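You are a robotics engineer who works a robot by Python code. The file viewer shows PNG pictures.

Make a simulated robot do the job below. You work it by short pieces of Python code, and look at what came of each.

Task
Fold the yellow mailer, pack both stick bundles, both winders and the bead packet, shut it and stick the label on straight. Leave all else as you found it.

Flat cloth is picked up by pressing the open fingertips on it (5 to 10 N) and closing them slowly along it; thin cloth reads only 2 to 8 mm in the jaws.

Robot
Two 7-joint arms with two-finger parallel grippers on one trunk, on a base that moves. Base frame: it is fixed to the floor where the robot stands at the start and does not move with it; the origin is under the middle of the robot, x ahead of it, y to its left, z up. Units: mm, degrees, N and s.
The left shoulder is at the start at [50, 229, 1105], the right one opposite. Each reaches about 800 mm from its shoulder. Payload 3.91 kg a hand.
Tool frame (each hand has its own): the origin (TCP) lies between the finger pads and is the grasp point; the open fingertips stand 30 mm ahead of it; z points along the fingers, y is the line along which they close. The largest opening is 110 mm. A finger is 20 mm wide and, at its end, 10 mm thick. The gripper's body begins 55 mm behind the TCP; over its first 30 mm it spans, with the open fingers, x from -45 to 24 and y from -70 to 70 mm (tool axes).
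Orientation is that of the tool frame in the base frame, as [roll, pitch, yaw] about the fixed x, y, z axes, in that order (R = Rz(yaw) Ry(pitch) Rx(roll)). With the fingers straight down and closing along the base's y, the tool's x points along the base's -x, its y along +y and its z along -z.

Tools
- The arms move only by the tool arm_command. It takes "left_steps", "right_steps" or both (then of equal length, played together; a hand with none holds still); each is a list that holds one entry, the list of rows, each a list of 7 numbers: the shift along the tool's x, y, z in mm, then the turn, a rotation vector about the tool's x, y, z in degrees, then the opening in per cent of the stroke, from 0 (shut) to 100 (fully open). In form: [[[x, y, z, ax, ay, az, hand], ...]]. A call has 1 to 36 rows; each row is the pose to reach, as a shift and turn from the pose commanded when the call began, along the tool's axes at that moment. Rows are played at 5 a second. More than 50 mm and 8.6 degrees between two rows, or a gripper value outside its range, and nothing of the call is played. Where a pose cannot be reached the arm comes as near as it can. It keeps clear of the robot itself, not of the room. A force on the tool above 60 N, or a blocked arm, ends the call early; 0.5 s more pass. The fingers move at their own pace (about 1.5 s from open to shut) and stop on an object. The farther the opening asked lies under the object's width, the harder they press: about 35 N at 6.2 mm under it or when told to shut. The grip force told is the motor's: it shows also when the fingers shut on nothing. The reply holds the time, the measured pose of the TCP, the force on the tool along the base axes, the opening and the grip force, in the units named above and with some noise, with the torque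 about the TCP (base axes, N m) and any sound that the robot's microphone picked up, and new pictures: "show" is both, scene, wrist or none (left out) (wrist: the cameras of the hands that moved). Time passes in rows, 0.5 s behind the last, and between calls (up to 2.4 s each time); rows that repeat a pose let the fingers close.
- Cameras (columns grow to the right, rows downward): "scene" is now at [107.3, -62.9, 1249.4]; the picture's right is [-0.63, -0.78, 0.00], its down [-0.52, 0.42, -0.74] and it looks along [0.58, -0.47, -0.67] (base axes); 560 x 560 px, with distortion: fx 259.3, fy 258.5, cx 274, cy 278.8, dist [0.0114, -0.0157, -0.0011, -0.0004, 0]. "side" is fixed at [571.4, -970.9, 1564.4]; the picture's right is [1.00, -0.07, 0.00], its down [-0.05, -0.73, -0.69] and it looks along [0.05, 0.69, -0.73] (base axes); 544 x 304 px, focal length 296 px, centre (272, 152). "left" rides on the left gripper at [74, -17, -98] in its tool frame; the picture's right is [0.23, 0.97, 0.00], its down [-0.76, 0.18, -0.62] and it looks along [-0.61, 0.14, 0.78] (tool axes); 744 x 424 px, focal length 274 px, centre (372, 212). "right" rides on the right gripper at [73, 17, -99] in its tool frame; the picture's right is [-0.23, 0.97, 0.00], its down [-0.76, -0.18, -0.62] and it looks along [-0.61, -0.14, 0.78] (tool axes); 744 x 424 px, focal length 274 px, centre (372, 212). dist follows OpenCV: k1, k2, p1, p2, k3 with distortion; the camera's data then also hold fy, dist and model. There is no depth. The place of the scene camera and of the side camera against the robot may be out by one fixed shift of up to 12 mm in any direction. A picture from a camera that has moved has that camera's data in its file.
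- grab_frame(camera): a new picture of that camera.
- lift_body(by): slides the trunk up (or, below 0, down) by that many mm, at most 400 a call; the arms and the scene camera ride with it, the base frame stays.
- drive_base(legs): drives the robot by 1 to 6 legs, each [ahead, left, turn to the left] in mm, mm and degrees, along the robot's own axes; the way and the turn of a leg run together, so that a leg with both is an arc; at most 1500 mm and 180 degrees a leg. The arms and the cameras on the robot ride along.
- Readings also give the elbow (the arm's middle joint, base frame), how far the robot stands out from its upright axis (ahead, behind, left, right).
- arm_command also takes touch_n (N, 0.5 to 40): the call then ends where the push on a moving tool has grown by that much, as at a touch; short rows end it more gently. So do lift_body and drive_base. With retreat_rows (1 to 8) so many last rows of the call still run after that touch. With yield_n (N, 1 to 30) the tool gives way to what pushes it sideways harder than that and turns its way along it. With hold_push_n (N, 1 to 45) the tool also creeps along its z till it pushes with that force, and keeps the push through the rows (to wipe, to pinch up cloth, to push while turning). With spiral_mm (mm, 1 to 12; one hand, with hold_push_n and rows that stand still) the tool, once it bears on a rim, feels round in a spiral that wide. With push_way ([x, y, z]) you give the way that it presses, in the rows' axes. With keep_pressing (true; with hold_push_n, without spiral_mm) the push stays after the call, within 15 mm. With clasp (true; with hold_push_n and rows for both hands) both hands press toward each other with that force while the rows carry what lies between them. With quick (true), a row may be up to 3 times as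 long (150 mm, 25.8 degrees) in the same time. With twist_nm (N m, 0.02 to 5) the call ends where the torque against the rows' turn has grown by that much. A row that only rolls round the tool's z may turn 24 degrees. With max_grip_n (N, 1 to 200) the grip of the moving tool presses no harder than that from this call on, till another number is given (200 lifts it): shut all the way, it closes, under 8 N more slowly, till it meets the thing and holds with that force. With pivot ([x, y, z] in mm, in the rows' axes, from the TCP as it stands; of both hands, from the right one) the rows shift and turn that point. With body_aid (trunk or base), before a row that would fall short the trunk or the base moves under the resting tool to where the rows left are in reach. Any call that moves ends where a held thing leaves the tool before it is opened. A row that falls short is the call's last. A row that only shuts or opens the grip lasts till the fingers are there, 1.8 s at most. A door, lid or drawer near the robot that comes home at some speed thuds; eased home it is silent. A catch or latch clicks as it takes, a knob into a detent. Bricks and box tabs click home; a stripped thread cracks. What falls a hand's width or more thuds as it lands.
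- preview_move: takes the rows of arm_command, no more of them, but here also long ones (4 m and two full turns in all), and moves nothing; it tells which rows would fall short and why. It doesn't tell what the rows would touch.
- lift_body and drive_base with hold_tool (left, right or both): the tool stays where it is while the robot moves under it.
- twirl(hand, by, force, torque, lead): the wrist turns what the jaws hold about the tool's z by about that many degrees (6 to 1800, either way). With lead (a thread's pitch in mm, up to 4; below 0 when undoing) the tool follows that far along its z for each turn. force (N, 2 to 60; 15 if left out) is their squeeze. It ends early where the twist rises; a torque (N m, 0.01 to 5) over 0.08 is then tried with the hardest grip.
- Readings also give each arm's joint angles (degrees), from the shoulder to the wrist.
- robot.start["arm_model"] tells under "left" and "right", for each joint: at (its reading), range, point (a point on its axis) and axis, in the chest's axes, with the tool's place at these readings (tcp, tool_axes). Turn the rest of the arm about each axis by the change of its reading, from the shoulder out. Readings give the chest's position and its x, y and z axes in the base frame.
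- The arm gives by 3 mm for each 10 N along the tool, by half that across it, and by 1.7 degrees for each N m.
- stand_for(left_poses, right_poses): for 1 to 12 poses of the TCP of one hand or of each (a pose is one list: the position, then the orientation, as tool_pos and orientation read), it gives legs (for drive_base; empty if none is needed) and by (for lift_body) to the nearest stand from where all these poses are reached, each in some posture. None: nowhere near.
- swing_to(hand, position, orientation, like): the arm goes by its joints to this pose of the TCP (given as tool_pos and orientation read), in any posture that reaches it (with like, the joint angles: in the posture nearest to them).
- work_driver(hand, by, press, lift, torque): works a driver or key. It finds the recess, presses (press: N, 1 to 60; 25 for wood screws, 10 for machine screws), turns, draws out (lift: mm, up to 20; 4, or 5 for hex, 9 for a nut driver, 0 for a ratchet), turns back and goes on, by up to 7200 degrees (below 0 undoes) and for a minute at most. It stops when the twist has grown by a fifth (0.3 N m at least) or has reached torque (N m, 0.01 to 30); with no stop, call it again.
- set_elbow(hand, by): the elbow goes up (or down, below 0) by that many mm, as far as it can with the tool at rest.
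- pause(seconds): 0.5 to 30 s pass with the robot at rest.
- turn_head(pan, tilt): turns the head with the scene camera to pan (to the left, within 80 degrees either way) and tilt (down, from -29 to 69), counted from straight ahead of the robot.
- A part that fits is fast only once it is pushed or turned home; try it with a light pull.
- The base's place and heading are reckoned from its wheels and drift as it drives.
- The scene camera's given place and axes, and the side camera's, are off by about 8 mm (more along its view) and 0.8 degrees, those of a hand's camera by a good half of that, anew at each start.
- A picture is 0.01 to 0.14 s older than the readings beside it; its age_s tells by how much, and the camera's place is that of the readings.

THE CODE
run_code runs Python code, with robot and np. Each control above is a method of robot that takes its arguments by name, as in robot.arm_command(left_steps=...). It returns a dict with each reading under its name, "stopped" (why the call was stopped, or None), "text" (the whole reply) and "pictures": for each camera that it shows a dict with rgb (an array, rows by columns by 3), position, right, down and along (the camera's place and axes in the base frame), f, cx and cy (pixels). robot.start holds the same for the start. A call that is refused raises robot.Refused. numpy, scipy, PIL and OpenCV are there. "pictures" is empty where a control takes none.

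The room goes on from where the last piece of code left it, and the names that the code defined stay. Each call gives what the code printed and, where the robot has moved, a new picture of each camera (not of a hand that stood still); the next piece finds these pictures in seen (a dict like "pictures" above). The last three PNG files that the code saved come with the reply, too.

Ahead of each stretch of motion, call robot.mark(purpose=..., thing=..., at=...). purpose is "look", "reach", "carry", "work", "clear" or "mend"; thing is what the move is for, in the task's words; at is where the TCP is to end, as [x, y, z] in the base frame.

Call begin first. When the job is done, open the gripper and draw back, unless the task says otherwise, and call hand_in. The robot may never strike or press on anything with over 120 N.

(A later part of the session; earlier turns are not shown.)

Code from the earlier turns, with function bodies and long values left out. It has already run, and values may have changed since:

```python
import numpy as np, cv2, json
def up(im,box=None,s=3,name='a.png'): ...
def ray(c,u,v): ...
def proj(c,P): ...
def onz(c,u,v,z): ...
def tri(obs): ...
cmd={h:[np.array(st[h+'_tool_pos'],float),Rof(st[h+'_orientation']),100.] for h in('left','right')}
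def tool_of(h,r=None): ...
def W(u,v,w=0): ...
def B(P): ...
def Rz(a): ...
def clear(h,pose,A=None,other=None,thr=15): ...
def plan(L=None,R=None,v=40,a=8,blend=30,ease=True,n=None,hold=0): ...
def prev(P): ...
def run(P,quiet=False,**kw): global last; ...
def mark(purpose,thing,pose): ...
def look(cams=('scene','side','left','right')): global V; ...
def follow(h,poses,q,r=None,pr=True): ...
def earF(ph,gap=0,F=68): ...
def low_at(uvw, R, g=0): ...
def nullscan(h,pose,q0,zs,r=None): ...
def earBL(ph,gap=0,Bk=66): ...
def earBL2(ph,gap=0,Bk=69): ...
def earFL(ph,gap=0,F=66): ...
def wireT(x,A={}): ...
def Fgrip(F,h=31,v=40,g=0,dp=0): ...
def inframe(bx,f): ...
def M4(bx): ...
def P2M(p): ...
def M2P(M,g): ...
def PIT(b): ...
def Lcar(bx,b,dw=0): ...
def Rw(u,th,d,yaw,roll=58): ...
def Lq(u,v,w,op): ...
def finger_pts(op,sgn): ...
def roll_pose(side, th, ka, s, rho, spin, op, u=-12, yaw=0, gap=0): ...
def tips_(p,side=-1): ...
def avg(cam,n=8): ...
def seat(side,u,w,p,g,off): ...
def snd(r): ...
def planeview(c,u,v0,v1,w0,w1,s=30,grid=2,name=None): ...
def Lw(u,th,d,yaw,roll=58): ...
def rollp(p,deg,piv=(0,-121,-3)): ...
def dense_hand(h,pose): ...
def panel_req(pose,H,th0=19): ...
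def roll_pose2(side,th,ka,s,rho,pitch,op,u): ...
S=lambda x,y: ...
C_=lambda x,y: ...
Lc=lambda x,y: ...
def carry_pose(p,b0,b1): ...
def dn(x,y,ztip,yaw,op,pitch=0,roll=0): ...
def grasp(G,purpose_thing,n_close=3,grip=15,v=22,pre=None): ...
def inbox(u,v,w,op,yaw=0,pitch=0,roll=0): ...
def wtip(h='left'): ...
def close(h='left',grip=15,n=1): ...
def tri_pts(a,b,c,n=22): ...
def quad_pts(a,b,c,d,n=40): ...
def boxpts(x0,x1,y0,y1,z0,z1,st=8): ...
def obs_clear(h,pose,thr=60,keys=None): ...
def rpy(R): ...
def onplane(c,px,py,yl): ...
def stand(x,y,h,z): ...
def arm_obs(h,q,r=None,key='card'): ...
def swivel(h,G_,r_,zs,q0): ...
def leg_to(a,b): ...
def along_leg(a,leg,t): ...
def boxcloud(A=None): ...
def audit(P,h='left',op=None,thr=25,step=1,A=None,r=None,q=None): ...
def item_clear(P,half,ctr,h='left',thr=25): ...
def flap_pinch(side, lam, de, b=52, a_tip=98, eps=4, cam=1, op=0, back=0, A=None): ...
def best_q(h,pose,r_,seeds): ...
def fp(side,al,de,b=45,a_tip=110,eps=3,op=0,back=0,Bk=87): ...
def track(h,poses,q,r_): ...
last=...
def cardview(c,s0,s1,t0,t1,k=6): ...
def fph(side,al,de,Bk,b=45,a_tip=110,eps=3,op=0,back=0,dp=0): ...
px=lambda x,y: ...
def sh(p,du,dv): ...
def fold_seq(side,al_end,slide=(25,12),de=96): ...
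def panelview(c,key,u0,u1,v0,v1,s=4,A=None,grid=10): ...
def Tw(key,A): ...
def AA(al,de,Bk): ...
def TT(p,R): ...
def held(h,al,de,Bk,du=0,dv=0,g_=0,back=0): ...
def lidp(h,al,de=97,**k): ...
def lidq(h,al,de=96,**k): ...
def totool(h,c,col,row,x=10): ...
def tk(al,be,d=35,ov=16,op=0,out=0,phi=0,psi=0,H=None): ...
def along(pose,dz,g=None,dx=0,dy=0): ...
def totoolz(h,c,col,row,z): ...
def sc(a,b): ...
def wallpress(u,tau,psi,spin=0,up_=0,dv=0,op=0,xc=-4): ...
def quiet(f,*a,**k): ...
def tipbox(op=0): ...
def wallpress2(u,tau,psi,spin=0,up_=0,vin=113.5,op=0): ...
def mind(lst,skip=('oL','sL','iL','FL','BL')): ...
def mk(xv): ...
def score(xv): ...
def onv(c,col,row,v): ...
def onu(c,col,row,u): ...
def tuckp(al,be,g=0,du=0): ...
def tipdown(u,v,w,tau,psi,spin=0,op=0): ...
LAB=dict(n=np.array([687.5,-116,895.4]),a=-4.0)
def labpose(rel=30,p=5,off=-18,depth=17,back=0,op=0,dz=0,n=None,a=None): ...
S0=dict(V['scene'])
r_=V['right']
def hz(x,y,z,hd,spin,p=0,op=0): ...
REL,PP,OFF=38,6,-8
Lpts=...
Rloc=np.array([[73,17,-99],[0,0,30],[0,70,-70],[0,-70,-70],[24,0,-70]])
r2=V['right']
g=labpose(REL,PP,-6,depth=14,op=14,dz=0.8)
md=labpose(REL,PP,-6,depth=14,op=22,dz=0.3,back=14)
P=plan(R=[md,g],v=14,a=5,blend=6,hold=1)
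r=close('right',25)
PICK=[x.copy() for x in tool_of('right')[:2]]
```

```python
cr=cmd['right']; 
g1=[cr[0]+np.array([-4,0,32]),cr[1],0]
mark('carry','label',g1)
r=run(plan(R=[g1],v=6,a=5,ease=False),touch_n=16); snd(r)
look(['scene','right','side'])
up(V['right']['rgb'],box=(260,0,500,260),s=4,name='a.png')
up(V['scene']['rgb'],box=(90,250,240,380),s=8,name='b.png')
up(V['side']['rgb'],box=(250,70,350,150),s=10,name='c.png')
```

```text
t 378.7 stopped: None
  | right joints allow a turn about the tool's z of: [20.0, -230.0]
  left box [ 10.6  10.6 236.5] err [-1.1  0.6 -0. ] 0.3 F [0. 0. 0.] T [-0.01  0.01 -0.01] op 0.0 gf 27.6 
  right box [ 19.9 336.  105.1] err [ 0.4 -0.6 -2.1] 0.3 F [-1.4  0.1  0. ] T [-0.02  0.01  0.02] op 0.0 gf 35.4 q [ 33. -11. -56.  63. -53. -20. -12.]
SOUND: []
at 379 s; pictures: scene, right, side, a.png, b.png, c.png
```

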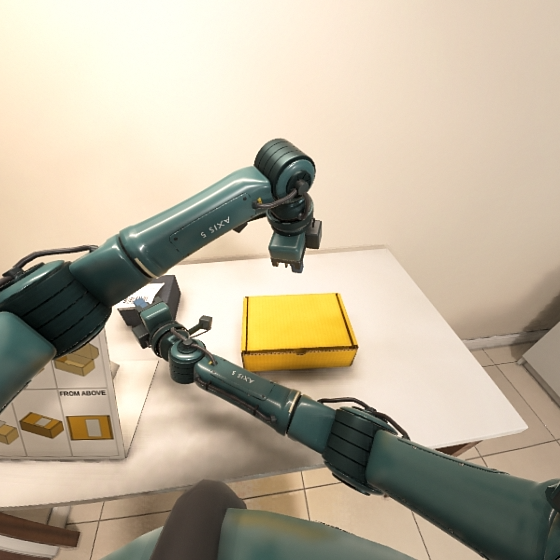

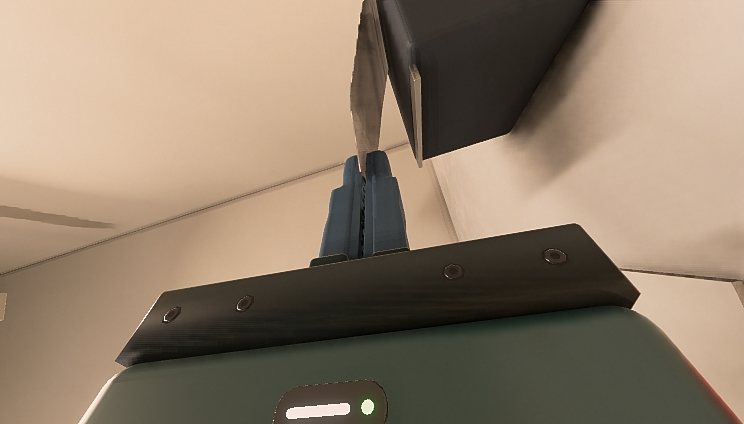

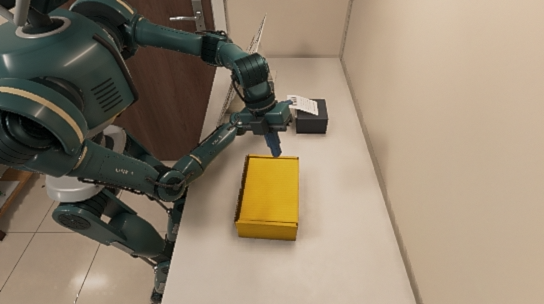

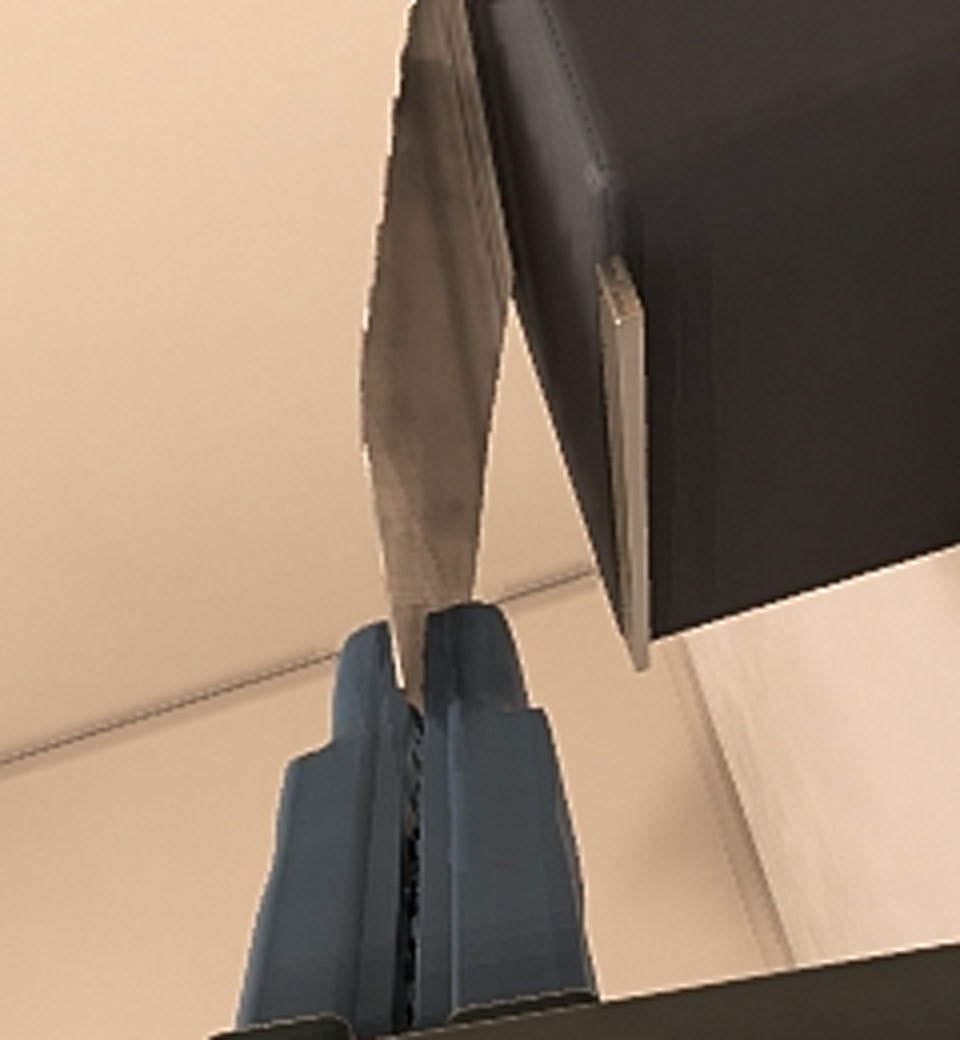

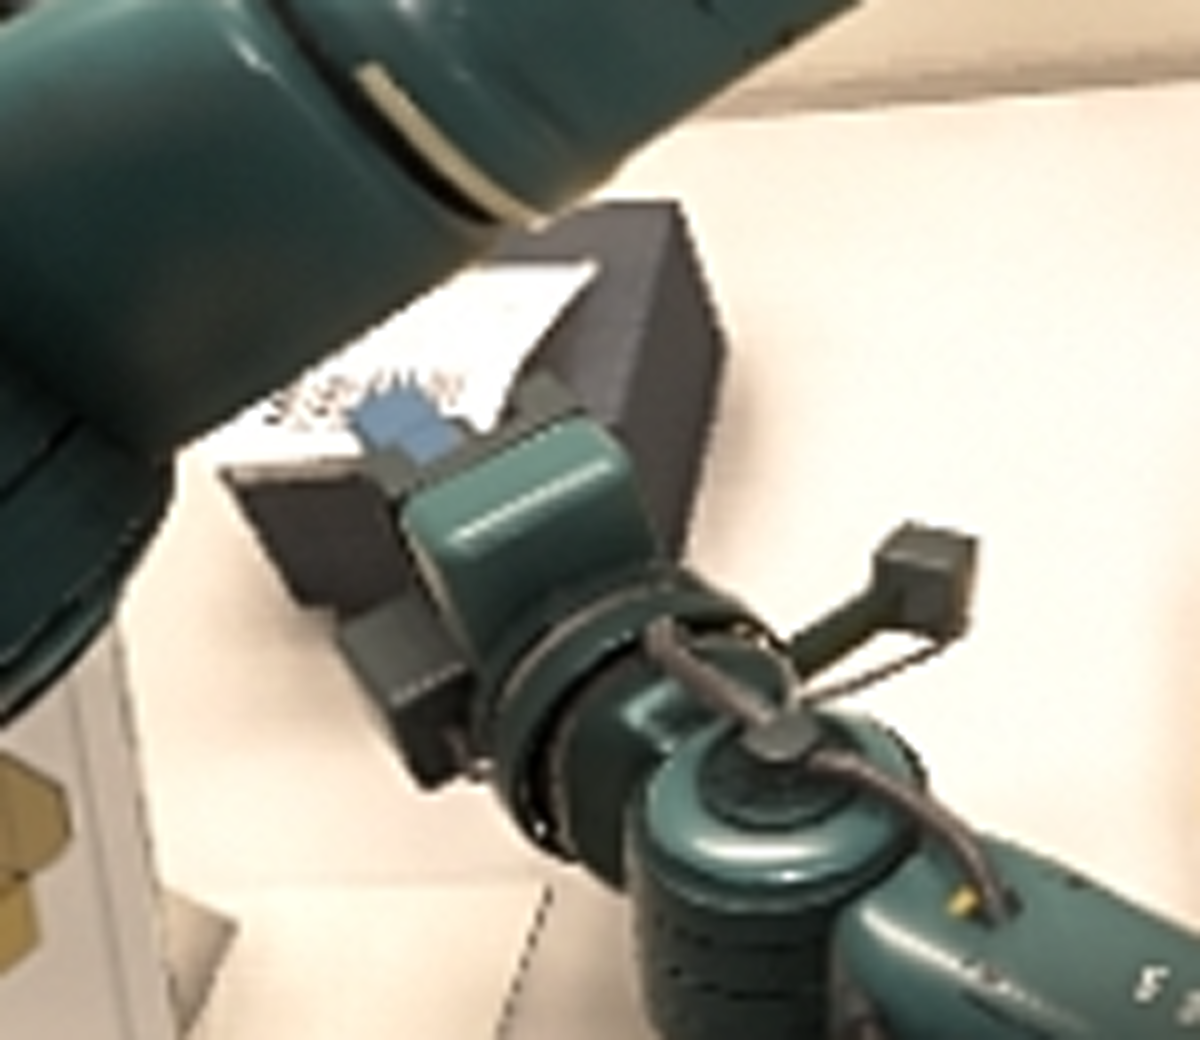

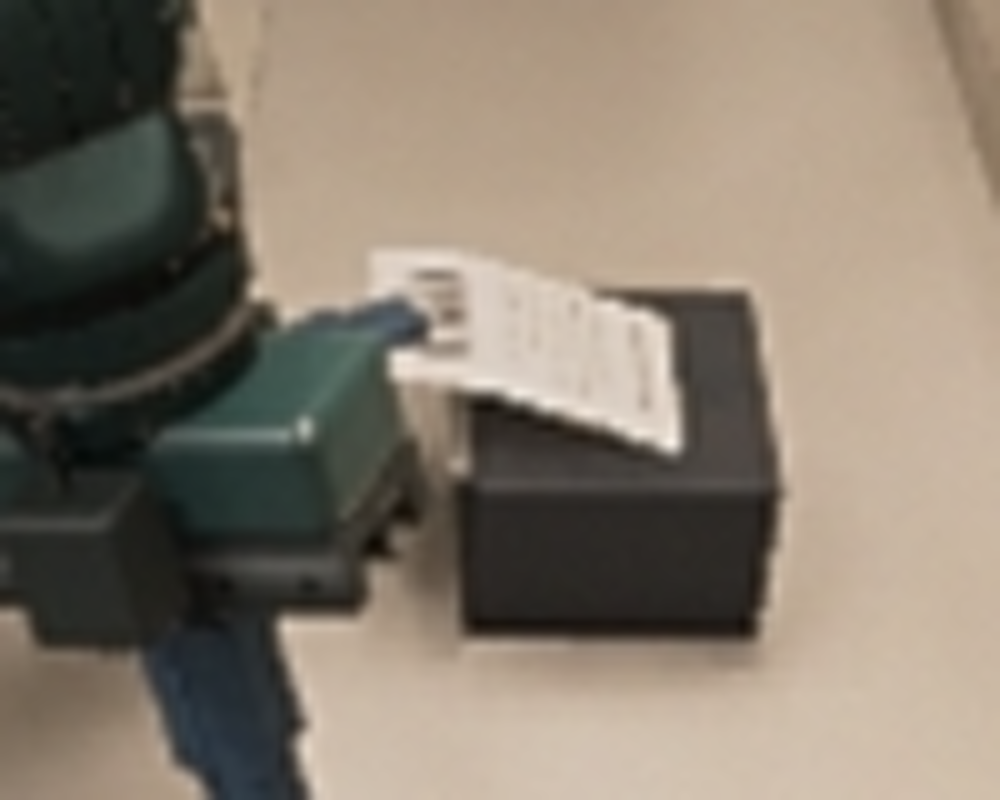

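```python
cr=cmd['right']; zt=cr[1][:,2]
def rt(x,y,z,R=None):
    R=cr[1] if R is None else R
    return [np.array([x,y,z],float)-30*R[:,2],R,0]
m1=rt(678,-128,985); m2=rt(632,-240,995,Rz(-2)@cr[1])
P=plan(R=[m1,m2],v=25,a=5,blend=30)
audit(P,'right',thr=26,op=0)
print(prev(P))
mark('carry','label',m2)
r=run(P); snd(r)
look(['scene','right','side','left'])
up(V['right']['rgb'],box=(260,0,560,260),s=4,name='a.png')
up(V['scene']['rgb'],box=(110,230,280,380),s=7,name='b.png')
up(V['side']['rgb'],box=(220,80,340,170),s=10,name='c.png')
```

```text
0 [ 692 -123  937] [ 34  -9 -58  67 -47 -23 -16]  elb 958.0 [391, 114] 98 [] []
1 [ 687 -125  955] [ 35  -8 -61  72 -40 -27 -19]  elb 960.0 [398, 115] 108 ['body/card 26'] []
2 [ 679 -132  976] [ 37  -5 -62  78 -34 -31 -23]  elb 962.0 [410, 122] 120 ['body/card 20'] []
3 [ 669 -151  987] [ 36  -1 -63  85 -31 -34 -25]  elb 960.0 [430, 142] 127 ['body/card 26'] []
4 [ 659 -173  989] [ 35   3 -63  91 -29 -36 -26]  elb 955.0 [452, 165] 130 [] []
5 [ 650 -195  991] [ 34   7 -63  96 -28 -38 -27]  elb 952.0 [475, 188] 134 [] []
6 [ 641 -218  993] [ 33  11 -63 101 -27 -39 -27]  elb 950.0 [497, 211] 139 [] []
7 [ 635 -233  994] [ 32  14 -63 105 -27 -39 -27]  elb 949.0 [513, 227] 143 [] []
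8 [ 632 -240  995] [ 31  15 -62 106 -26 -40 -27]  elb 949.0 [520, 234] 145 [] []
9 rows: every row is in reach
every row is in reach
t 380.7 stopped: None
  | right joints allow a turn about the tool's z of: [80.0, -230.0]
  left box [ 10.6  10.6 236.5] err [-1.1  0.6 -0. ] 0.3 F [ 0.7 -0.4  0.2] T [-0.02  0.05 -0.02] op 0.0 gf 27.1 
  right box [-26.2 211.7 174.2] err [-0.3  0.5 -0.6] 0.3 F [-0.1 -0.3 -0.4] T [-0.02 -0.    0.  ] op 0.0 gf 35.2 q [ 31.  15. -62. 106. -26. -40. -28.]
SOUND: []
at 381 s; pictures: scene, right, side, a.png, b.png, c.png
```

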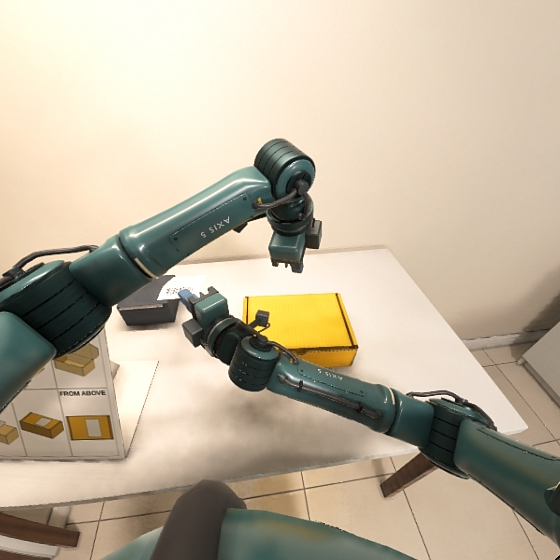

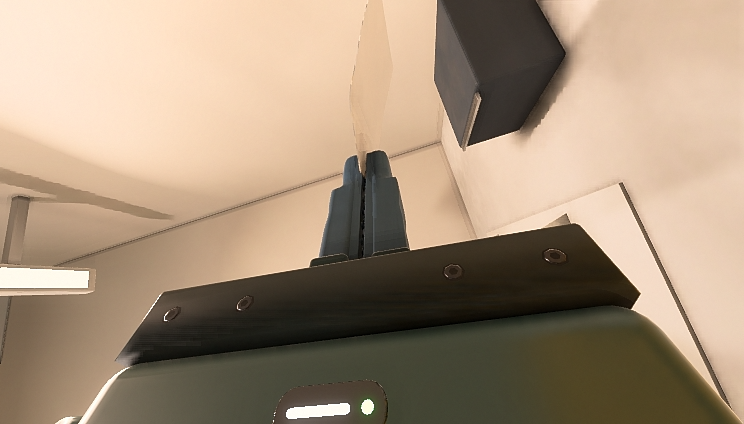

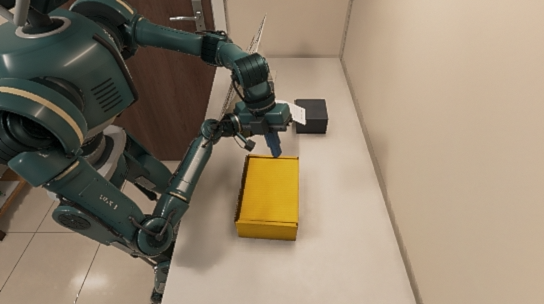

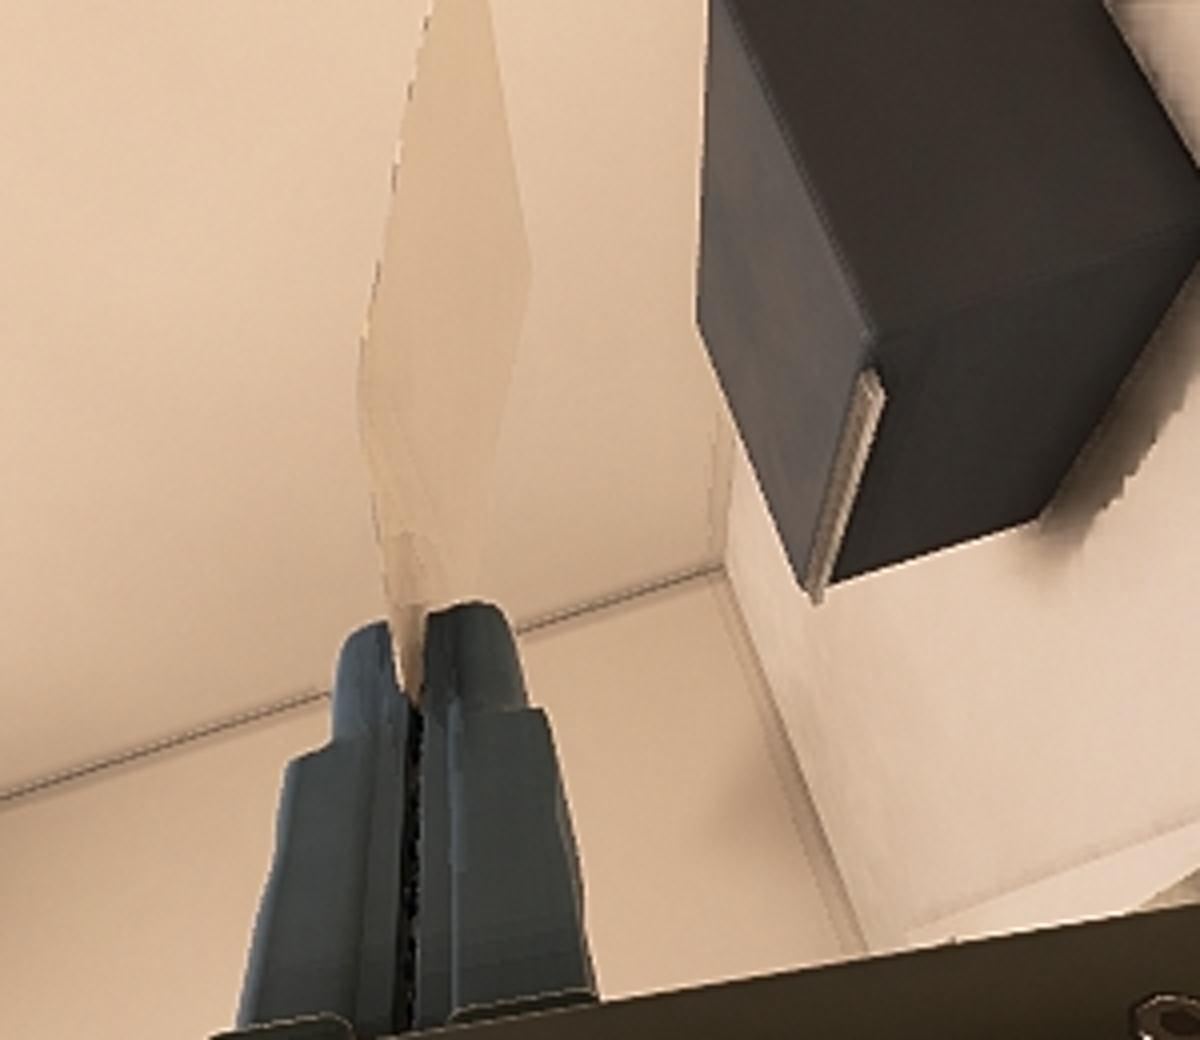

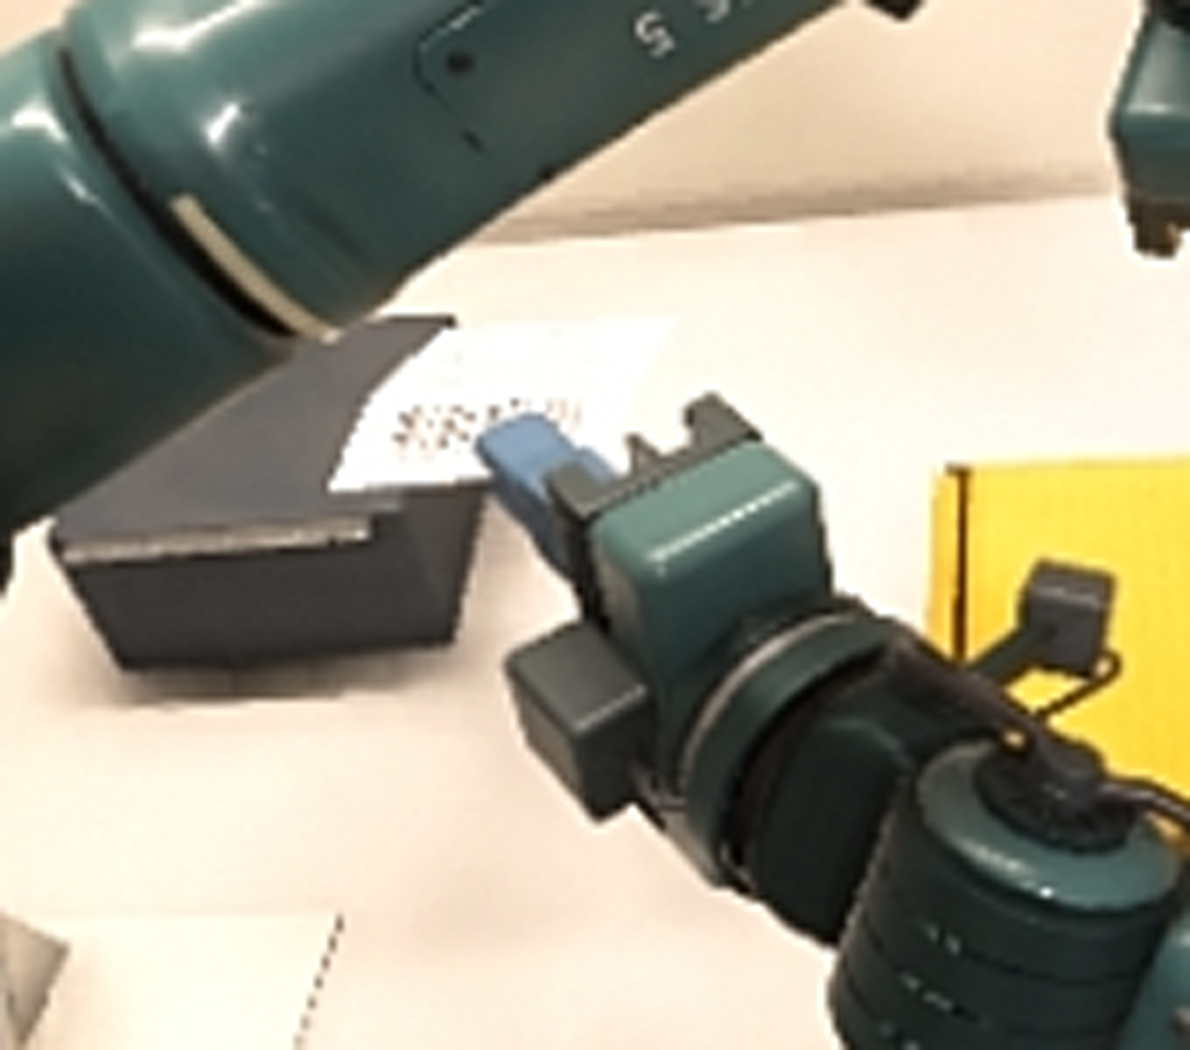

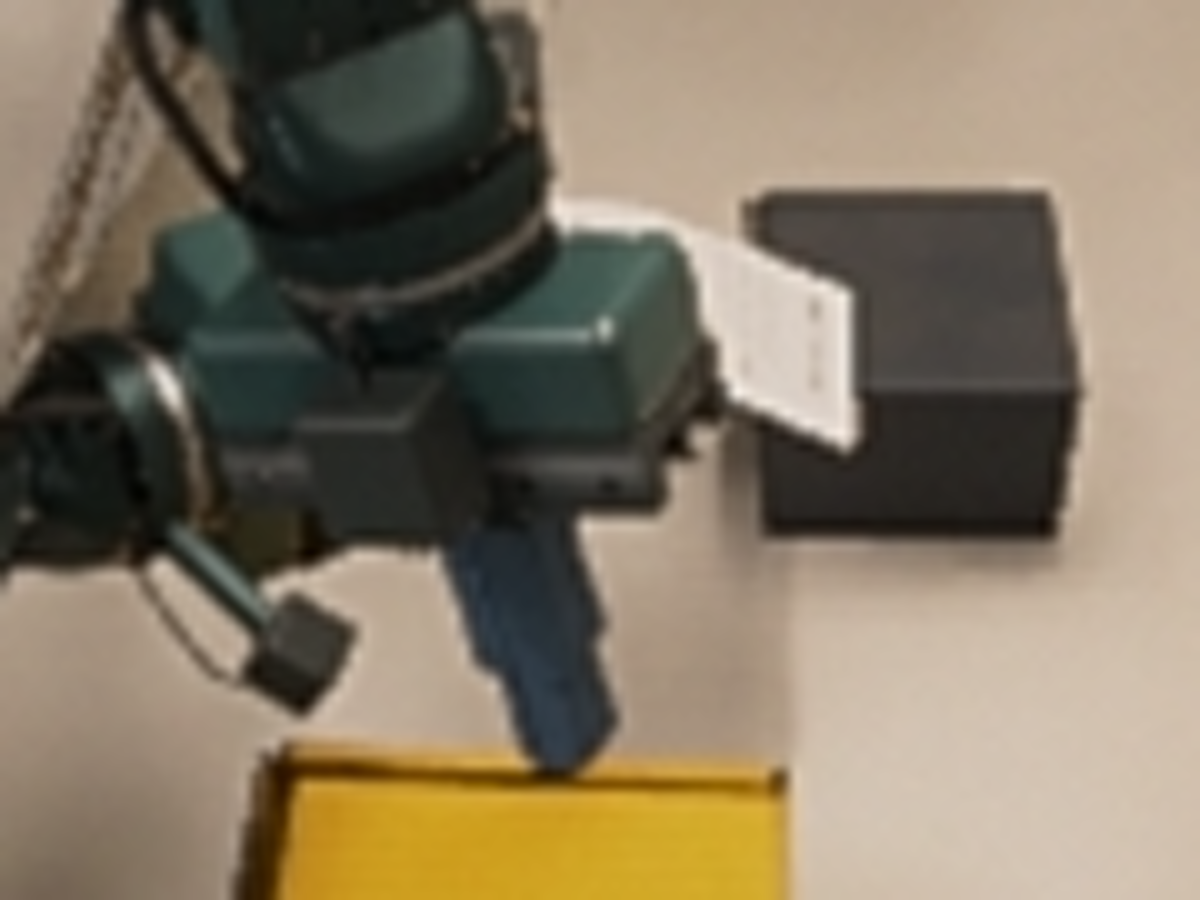

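```python
s,sd,rr=V['scene'],V['side'],V['right']
pR,RR=tool_of('right')[:2]
tipw=wtip('right')
FLf=tri([(s,173.9,276.7),(sd,305.3,109.0),(rr,393,68)]); FRf=tri([(s,207.1,275.3),(sd,305.2,125.5)])
print('far left',FLf,FLf[0]-tipw); print('far right',FRf,FRf[0]-tipw)
print(tri([(sd,305.3,109.0),(rr,393,68)]),tri([(s,173.9,276.7),(rr,393,68)]))
# near corners on the jaw plane
def toplane(c,col,row):
    o=np.array(c['position']); d=ray(c,col,row); d=d[1] if isinstance(d,tuple) else d
    n=RR[:,1]; return o+d*((pR-o)@n)/(d@n)
print('near left',toplane(s,156.9,300.0)-tipw,'near right',toplane(rr,360.8,172.5)-tipw)
# from the pick
pk,Rk=PICK
for nm,c in [('NR',[681.9,-153.5,897]),('NL',[688.0,-76.3,897])]:
    t=Rk.T@(np.array(c)-pk); print(nm,np.round(t,1),np.round(pR+RR@t-tipw,1))
```

```text
far left (array([ 733.37, -203.35,  956.93]), [1.4, 2.4, 3.3]) [101.57  36.15 -37.37]
far right (array([ 724.78, -280.71,  953.97]), [1.4, 1.4]) [ 92.98 -41.21 -40.33]
(array([ 734.62, -200.8 ,  956.33]), [2.6, 2.6]) (array([ 728.19, -205.33,  959.3 ]), [1.0, 1.0])
near left [-11.02  45.89   1.52] near right [-16.27 -22.26   1.59]
NR [19.2  1.6 -1. ] [-16.4 -32.6  -0.1]
NL [-41.7   1.9  46.8] [-7.8 44.3 -0.8]
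at 381 s; pictures: none, as the robot has not moved
```

```python
Rnow=cmd['right'][1]
Rpl=Rz(-2.8)@Rnow
def rb(u,v,w,R=None,g=0):
    R=Rpl if R is None else R
    return [W(u,v,w)-30*R[:,2],R,g]
h1=rb(-42,60,165); h2=rb(-33,-26.5,127)
hm=rb(-36,-15,150)
P=plan(R=[h1,hm,h2],v=28,a=5,blend=25)
audit(P,'right',thr=26,op=0)
print([int(np.min(np.linalg.norm((q_[0]+Rloc@q_[1].T)[:,None]-Lpts[None],axis=2))) for q_ in P['right']])
print(clear('right',rb(-39,-26.5,91),thr=25))
print(prev(plan(R=[h1,hm,h2,rb(-39,-26.5,91),along(rb(-39,-26.5,91),-40)],v=28,a=5,blend=5)))
follow('right',[h1,h2,rb(-39,-26.5,91),along(rb(-39,-26.5,91),-40)],np.array(last['right_joint angles']))
```

```text
0 [ 628 -250  995] [ 30  17 -62 108 -26 -40 -28]  elb 947.0 [529, 244] 146 [] []
1 [ 620 -270  994] [ 28  20 -61 111 -26 -39 -28]  elb 948.0 [547, 265] 149 [] []
2 [ 610 -295  993] [ 26  25 -60 115 -26 -39 -27]  elb 950.0 [566, 291] 153 [] []
3 [ 601 -320  991] [ 24  30 -58 119 -27 -38 -26]  elb 954.0 [580, 316] 157 [] []
4 [ 591 -346  990] [ 21  34 -56 122 -27 -37 -24]  elb 960.0 [588, 342] 162 [] []
5 [ 581 -371  989] [ 18  39 -54 125 -28 -35 -22]  elb 968.0 [590, 368] 166 [] []
6 [ 572 -396  988] [ 14  44 -51 128 -30 -33 -19]  elb 979.0 [590, 393] 170 [] []
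7 [ 567 -422  984] [ 10  48 -47 129 -32 -29 -15]  elb 991.0 [590, 419] 168 [] []
8 [ 565 -449  979] [  5  52 -42 128 -34 -24 -11]  elb 1003.0 [590, 444] 164 [] ['body/F 23']
9 [ 564 -474  971] [ -1  53 -35 127 -38 -19  -7]  elb 1010.0 [590, 469] 160 [] ['body/F 17']
10 [ 564 -486  957] [ -6  52 -30 125 -41 -14  -5]  elb 1003.0 [590, 480] 154 [] ['body/F 12', 'body/lid 24', 'body/tuck 24']
11 [ 565 -490  950] [ -7  50 -28 123 -43 -12  -5]  elb 998.0 [590, 483] 150 [] ['body/F 10', 'body/lid 23', 'body/tuck 22']
[97, 78, 58, 44, 42, 44, 40, 46, 62, 71, 85, 92]
['g+1/F 4', 'body/F 13', 'g+1/lid 2', 'body/lid 25', 'g+1/tuck 3', 'body/tuck 25', 'body/FR 22']
15 rows: every row is in reach
every row is in reach
[-66.  42. 167.] [ 13.  45. -50. 129. -30. -32. -19.] 0.0 elbow [ 212. -760.  981.] 
[-57. -45. 129.] [ -9.  49. -26. 123. -36. -11. -13.] 0.1 elbow [ 134. -778.  992.] 
[-63. -45.  93.] [-14.  41. -22. 118. -40.  -4. -15.] 0.0 elbow [ 110. -748.  968.] 
[-94. -69.  97.] [-19.  52. -25. 123. -89. -12.  38.] 0.7 elbow [ 101. -790. 1013.]
at 381 s; pictures: scene, side
```

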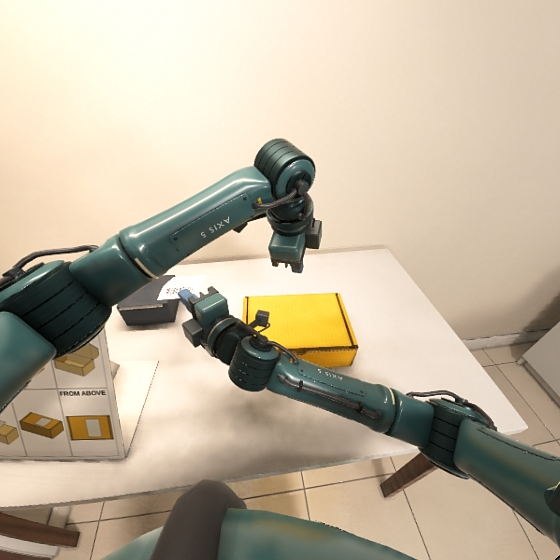

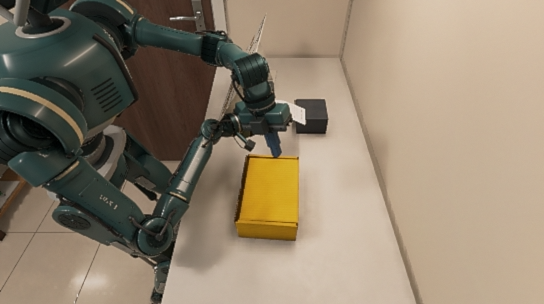

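```python
h1=rb(-62,110,155); hm=rb(-50,-10,142); h2=rb(-34,-26.5,127)
P=plan(R=[h1,hm,h2],v=26,a=5,blend=25,hold=1)
audit(P,'right',thr=22,op=0)
print([int(np.min(np.linalg.norm((q_[0]+Rloc@q_[1].T)[:,None]-Lpts[None],axis=2))) for q_ in P['right']])
mark('carry','label',h2)
r=run(P); snd(r)
look(['scene','right','side','left'])
up(V['left']['rgb'],box=(60,0,460,240),s=4,name='a.png')
up(V['scene']['rgb'],box=(225,265,385,385),s=8,name='b.png')
up(V['right']['rgb'],box=(260,0,660,260),s=3,name='c.png')
```

```text
0 [ 626 -248  994] [ 30  17 -62 108 -27 -40 -28]  elb 946.0 [528, 243] 147 [] []
1 [ 615 -265  991] [ 28  20 -61 111 -27 -40 -28]  elb 944.0 [544, 261] 152 [] []
2 [ 601 -285  988] [ 25  23 -60 115 -29 -40 -27]  elb 943.0 [562, 283] 158 [] []
3 [ 587 -306  985] [ 22  27 -59 119 -30 -40 -26]  elb 944.0 [576, 306] 165 [] []
4 [ 573 -326  981] [ 18  31 -58 123 -32 -39 -24]  elb 946.0 [586, 329] 173 [] []
5 [ 561 -348  978] [ 15  35 -56 126 -34 -38 -22]  elb 952.0 [590, 352] 179 [] []
6 [ 555 -372  975] [ 12  39 -54 128 -35 -35 -20]  elb 962.0 [590, 375] 179 [] []
7 [ 554 -397  973] [  9  44 -51 128 -36 -32 -16]  elb 975.0 [590, 399] 176 [] []
8 [ 553 -422  970] [  6  48 -47 129 -38 -28 -12]  elb 988.0 [590, 422] 173 [] []
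9 [ 551 -447  967] [  2  51 -42 129 -41 -24  -8]  elb 1000.0 [590, 446] 169 [] []
10 [ 553 -471  962] [ -4  53 -35 127 -44 -19  -3]  elb 1008.0 [590, 468] 164 [] []
11 [ 560 -485  954] [ -6  52 -31 125 -46 -15  -1]  elb 1005.0 [590, 479] 156 [] ['body/F 16']
12 [ 564 -490  950] [ -6  52 -30 123 -47 -13   0]  elb 1003.0 [590, 483] 151 [] ['body/F 11', 'body/FR 21']
13 [ 564 -490  950] [ -6  52 -30 123 -47 -13   0]  elb 1003.0 [590, 483] 151 [] ['body/F 11', 'body/FR 21']
[99, 85, 72, 65, 68, 71, 70, 63, 65, 76, 84, 89, 92, 92]
t 383.7 stopped: None
  | right joints allow a turn about the tool's z of: [320.0, -210.0]
  left box [ 10.6  10.8 236.5] err [-1.2  0.8 -0. ] 0.3 F [ 0.2  0.4 -0.3] T [-0.    0.01  0.  ] op 0.0 gf 26.9 
  right box [-58.1 -44.5 127.3] err [-0.5  0.3 -2.2] 0.2 F [-0.5 -0.8 -0.1] T [ 0.03  0.01 -0.01] op 0.0 gf 35.5 q [ -6.  52. -31. 123. -49. -13.   2.]
SOUND: []
at 384 s; pictures: scene, right, side, a.png, b.png, c.png
```

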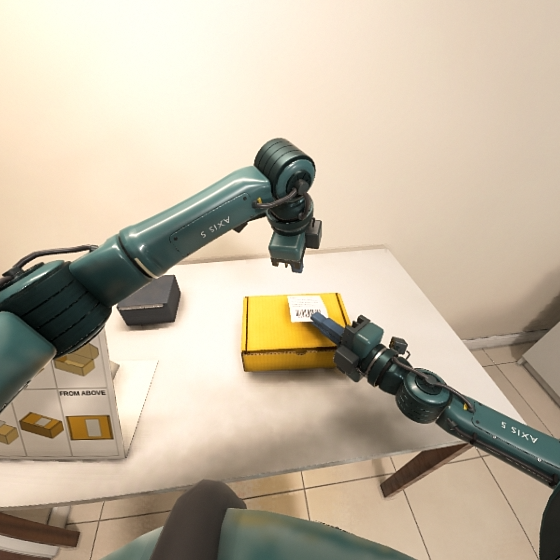

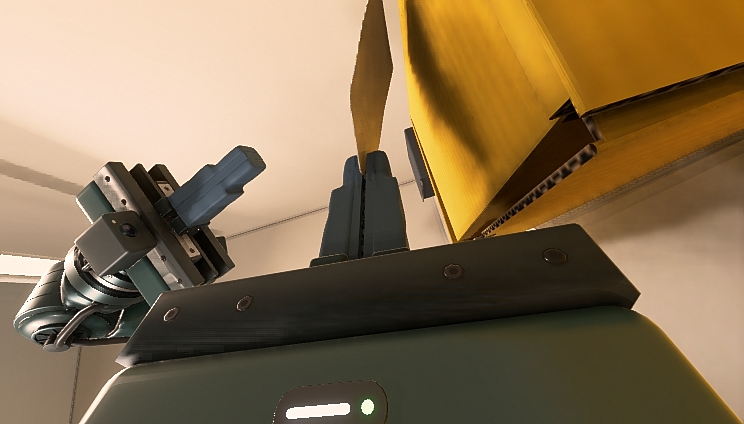

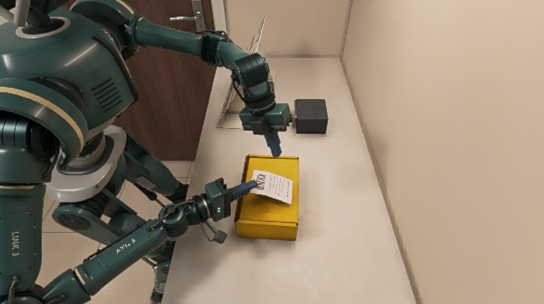

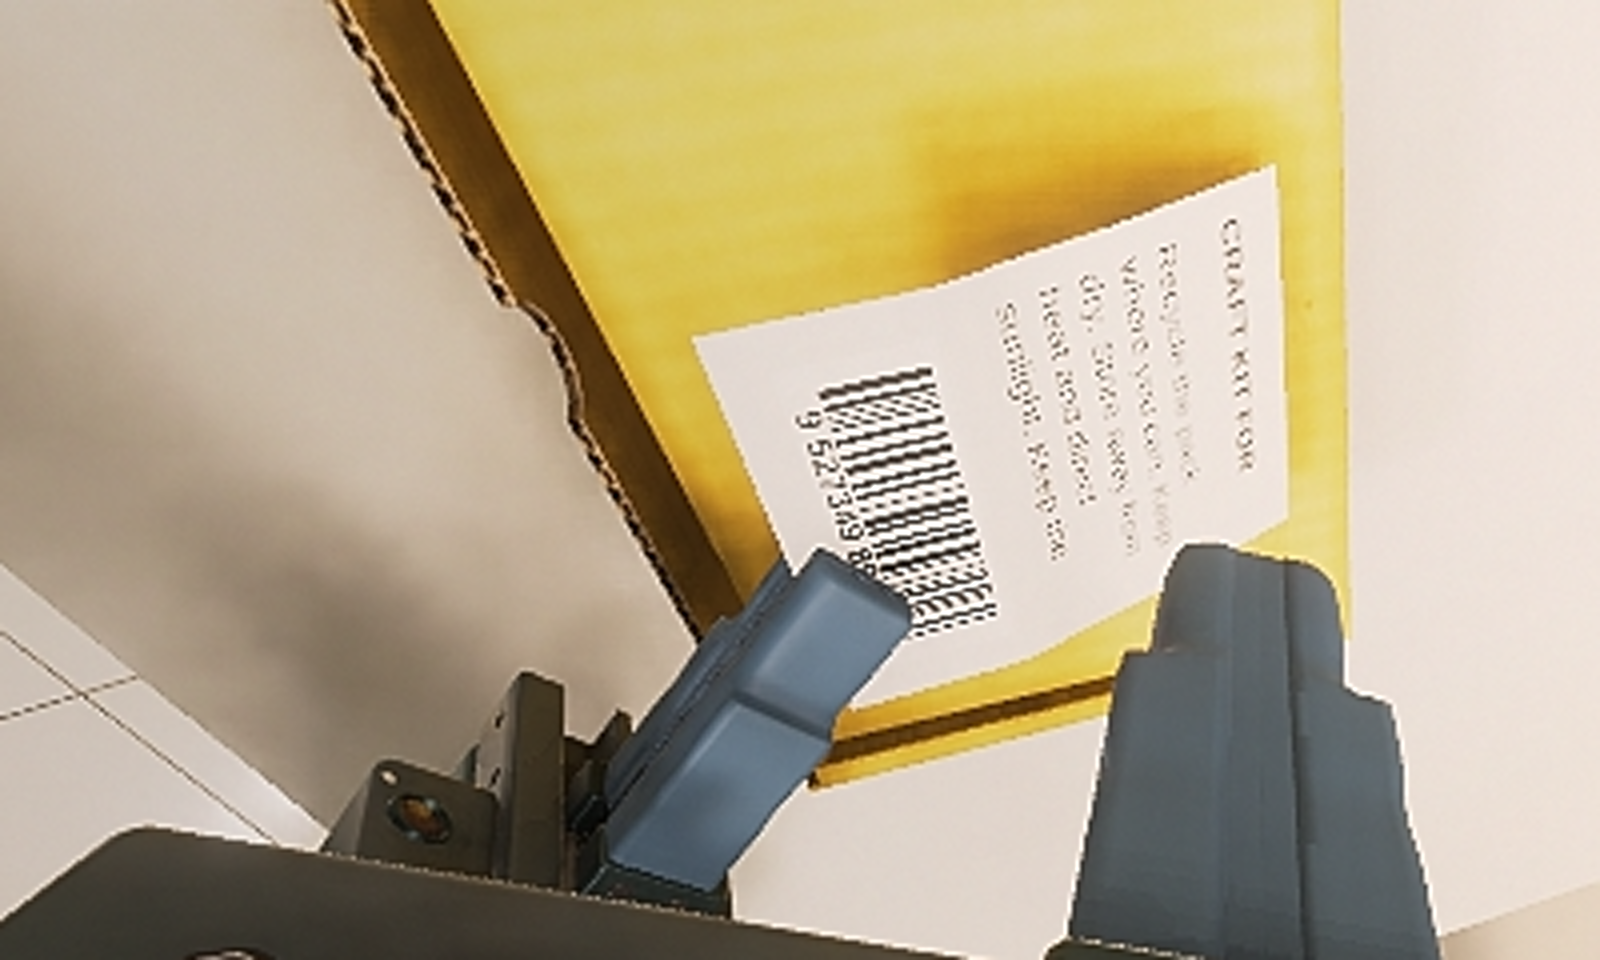

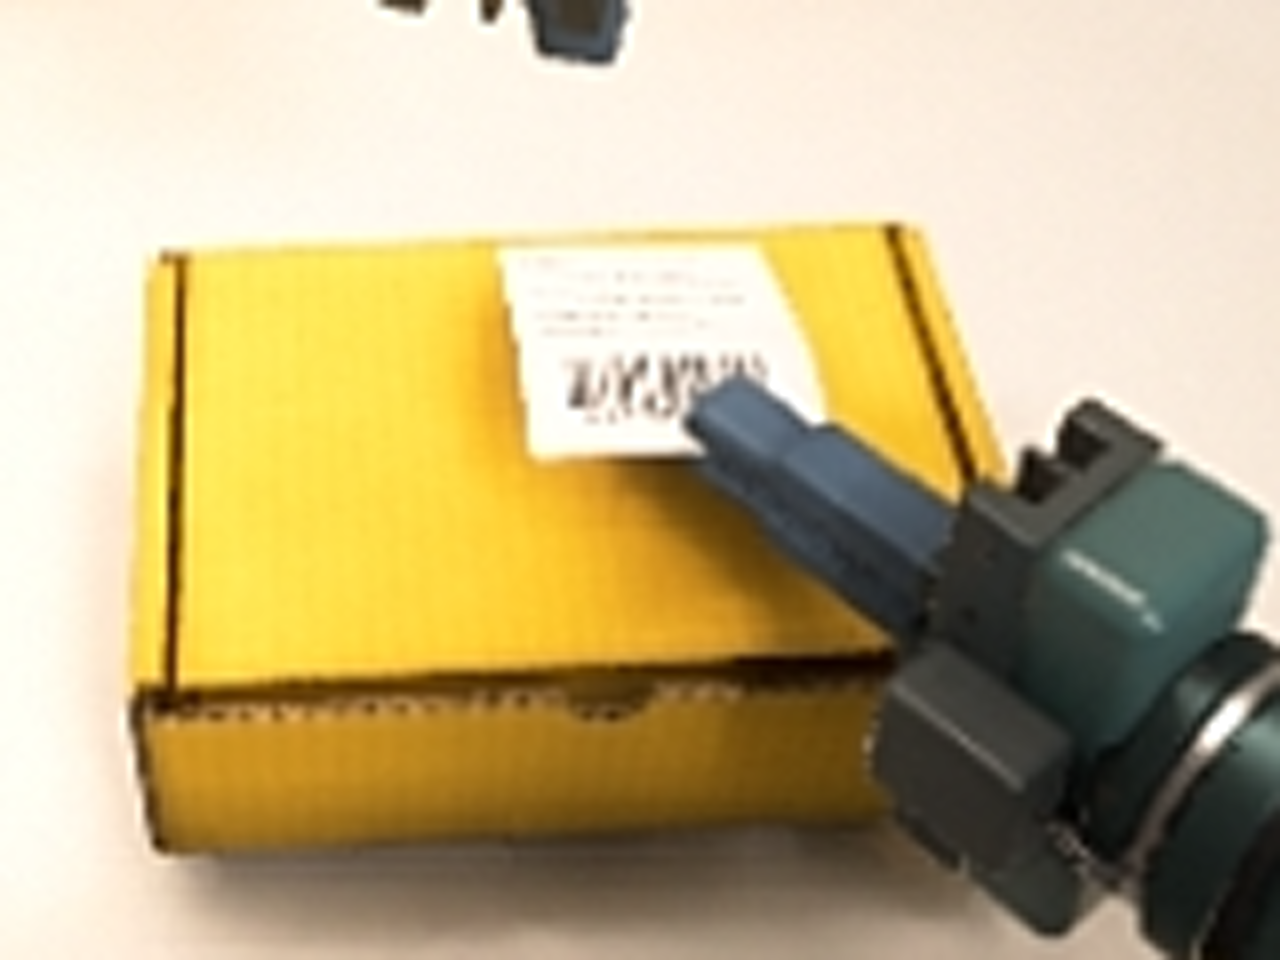

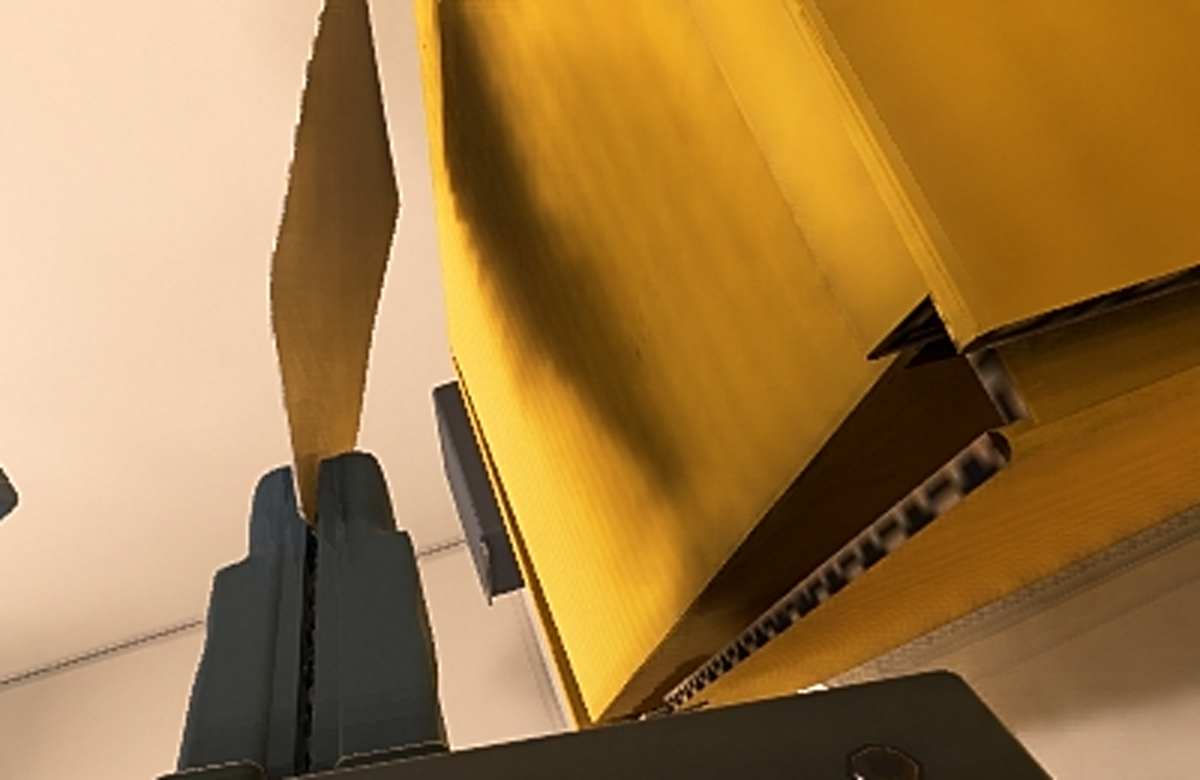

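```python
l,s,rr,sd=V['left'],V['scene'],V['right'],V['side']
pR,RR=tool_of('right')[:2]
def Lp(x,y): return (60+x/4,y/4)
def Sp(x,y): return (225+x/8,265+y/8)
NL=toplane(l,*Lp(692,338)); NR=toplane(l,*Lp(853,710))
print('near L/R (jaw plane)',B(NL),B(NR),np.linalg.norm(NL-NR))
print('near L tri',[B(x) if i==0 else x for i,x in enumerate(tri([(l,*Lp(692,338)),(s,*Sp(533,461))]))])
fl=tri([(l,*Lp(1275,164)),(rr,260+399/3,204/3)]); print('far L (L+R)',B(fl[0]),fl[1])
fl2=tri([(l,*Lp(1275,164)),(s,*Sp(497,249))]); print('far L (L+S)',B(fl2[0]),fl2[1])
fr2=tri([(l,*Lp(1287,519)),(s,*Sp(755,244))]); print('far R (L+S)',B(fr2[0]),fr2[1])
for w_ in (84,87,90):
    a=B(onz(l,*Lp(1275,164),822.7+w_)); b=B(onz(l,*Lp(1287,519),822.7+w_)); print(w_,a,b,np.linalg.norm(a-b),np.degrees(np.arctan2(b[0]-a[0],a[1]-b[1])))
for nm,pts,w_ in [('front',[(432,0),(745,600)],74.5),('rear',[(1339,0),(1350,630)],76.5),('right',[(835,735),(1112,672)],75.5),('wall out',[(815,790),(1108,720)],79)]:
    a,b=[B(onz(l,*Lp(*q_),822.7+w_)) for q_ in pts]; print(nm,a,b,np.degrees(np.arctan2(b[1]-a[1],b[0]-a[0])))
for nm,pt,w_ in [('RL',(187,254),76.5),('RR',(884,227),76.5),('FL',(180,692),74.5)]: print('scene',nm,B(onz(s,*Sp(*pt),822.7+w_)))
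print('scene near L',B(toplane(s,*Sp(533,461))),'far',B(onz(s,*Sp(497,249),822.7+87)),B(onz(s,*Sp(755,244),822.7+87)))
```

```text
near L/R (jaw plane) [-42.65  17.67 125.8 ] [-43.47 -59.16 125.78] 76.83159438371551
near L tri [array([-43.92,  17.14, 120.59]), [1.3, 1.3]]
far L (L+R) [62.32 17.77 90.36] [2.2, 2.2]
far L (L+S) [65.   16.28 85.72] [1.5, 1.5]
far R (L+S) [ 63.34 -61.06  86.83] [1.6, 1.6]
84 [66.06 14.27 84.  ] [ 65.05 -64.62  84.  ] 78.89828494780654 -0.7341687817360681
87 [65.16 15.2  87.  ] [ 64.16 -62.68  87.  ] 77.88681679640507 -0.7341687817361202
90 [64.26 16.13 90.  ] [ 63.28 -60.74  90.  ] 76.87534864500348 -0.7341687817361325
front [-68.57  55.06  74.5 ] [-66.47 -59.72  74.5 ] -88.95372108667694
rear [82.28 37.2  76.5 ] [  84.6  -109.94   76.5 ] -89.09695403419246
right [ -60.8  -104.01   75.5 ] [  14.95 -105.28   75.5 ] -0.9562165457867441
wall out [ -71.19 -117.92   79.  ] [  10.8 -118.8   79. ] -0.6164601207903723
scene RL [ 74.97 111.37  76.5 ]
scene RR [  77.59 -103.72   76.5 ]
scene FL [-77.35 108.29  74.5 ]
scene near L [-49.21  19.1  126.48] far [62.84 17.79 87.  ] [ 61.68 -59.61  87.  ]
at 384 s; pictures: none, as the robot has not moved
```

```python
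Rpl=Rz(1.5)@Rpl
h3=rb(-33.7,-23.2,119.5)
mark('carry','label',h3)
r=run(plan(R=[h3],n=3,hold=1))
def measure(cam_pts=None):
    look(['scene','right','left'])
    up(V['left']['rgb'],box=(60,0,460,240),s=4,name='a.png')
    up(V['scene']['rgb'],box=(225,265,385,385),s=8,name='b.png')
    up(V['right']['rgb'],box=(260,0,660,260),s=3,name='c.png')
measure()
```

```text
t 384.6 stopped: None
  | right joints allow a turn about the tool's z of: [320.0, -210.0]
  left box [ 10.5  10.7 236.5] err [-1.2  0.7 -0. ] 0.3 F [-0.2 -0.4  0.6] T [ 0.02  0.01 -0.03] op 0.0 gf 27.6 
  right box [-55.5 -42.6 119.7] err [ 1.4 -0.5 -2.3] 0.3 F [ 0.1 -1.  -1.1] T [ 0.03  0.   -0.02] op 0.0 gf 35.0 q [ -6.  50. -30. 121. -51. -10.   2.]
at 385 s; pictures: scene, right, side, a.png, b.png, c.png
```

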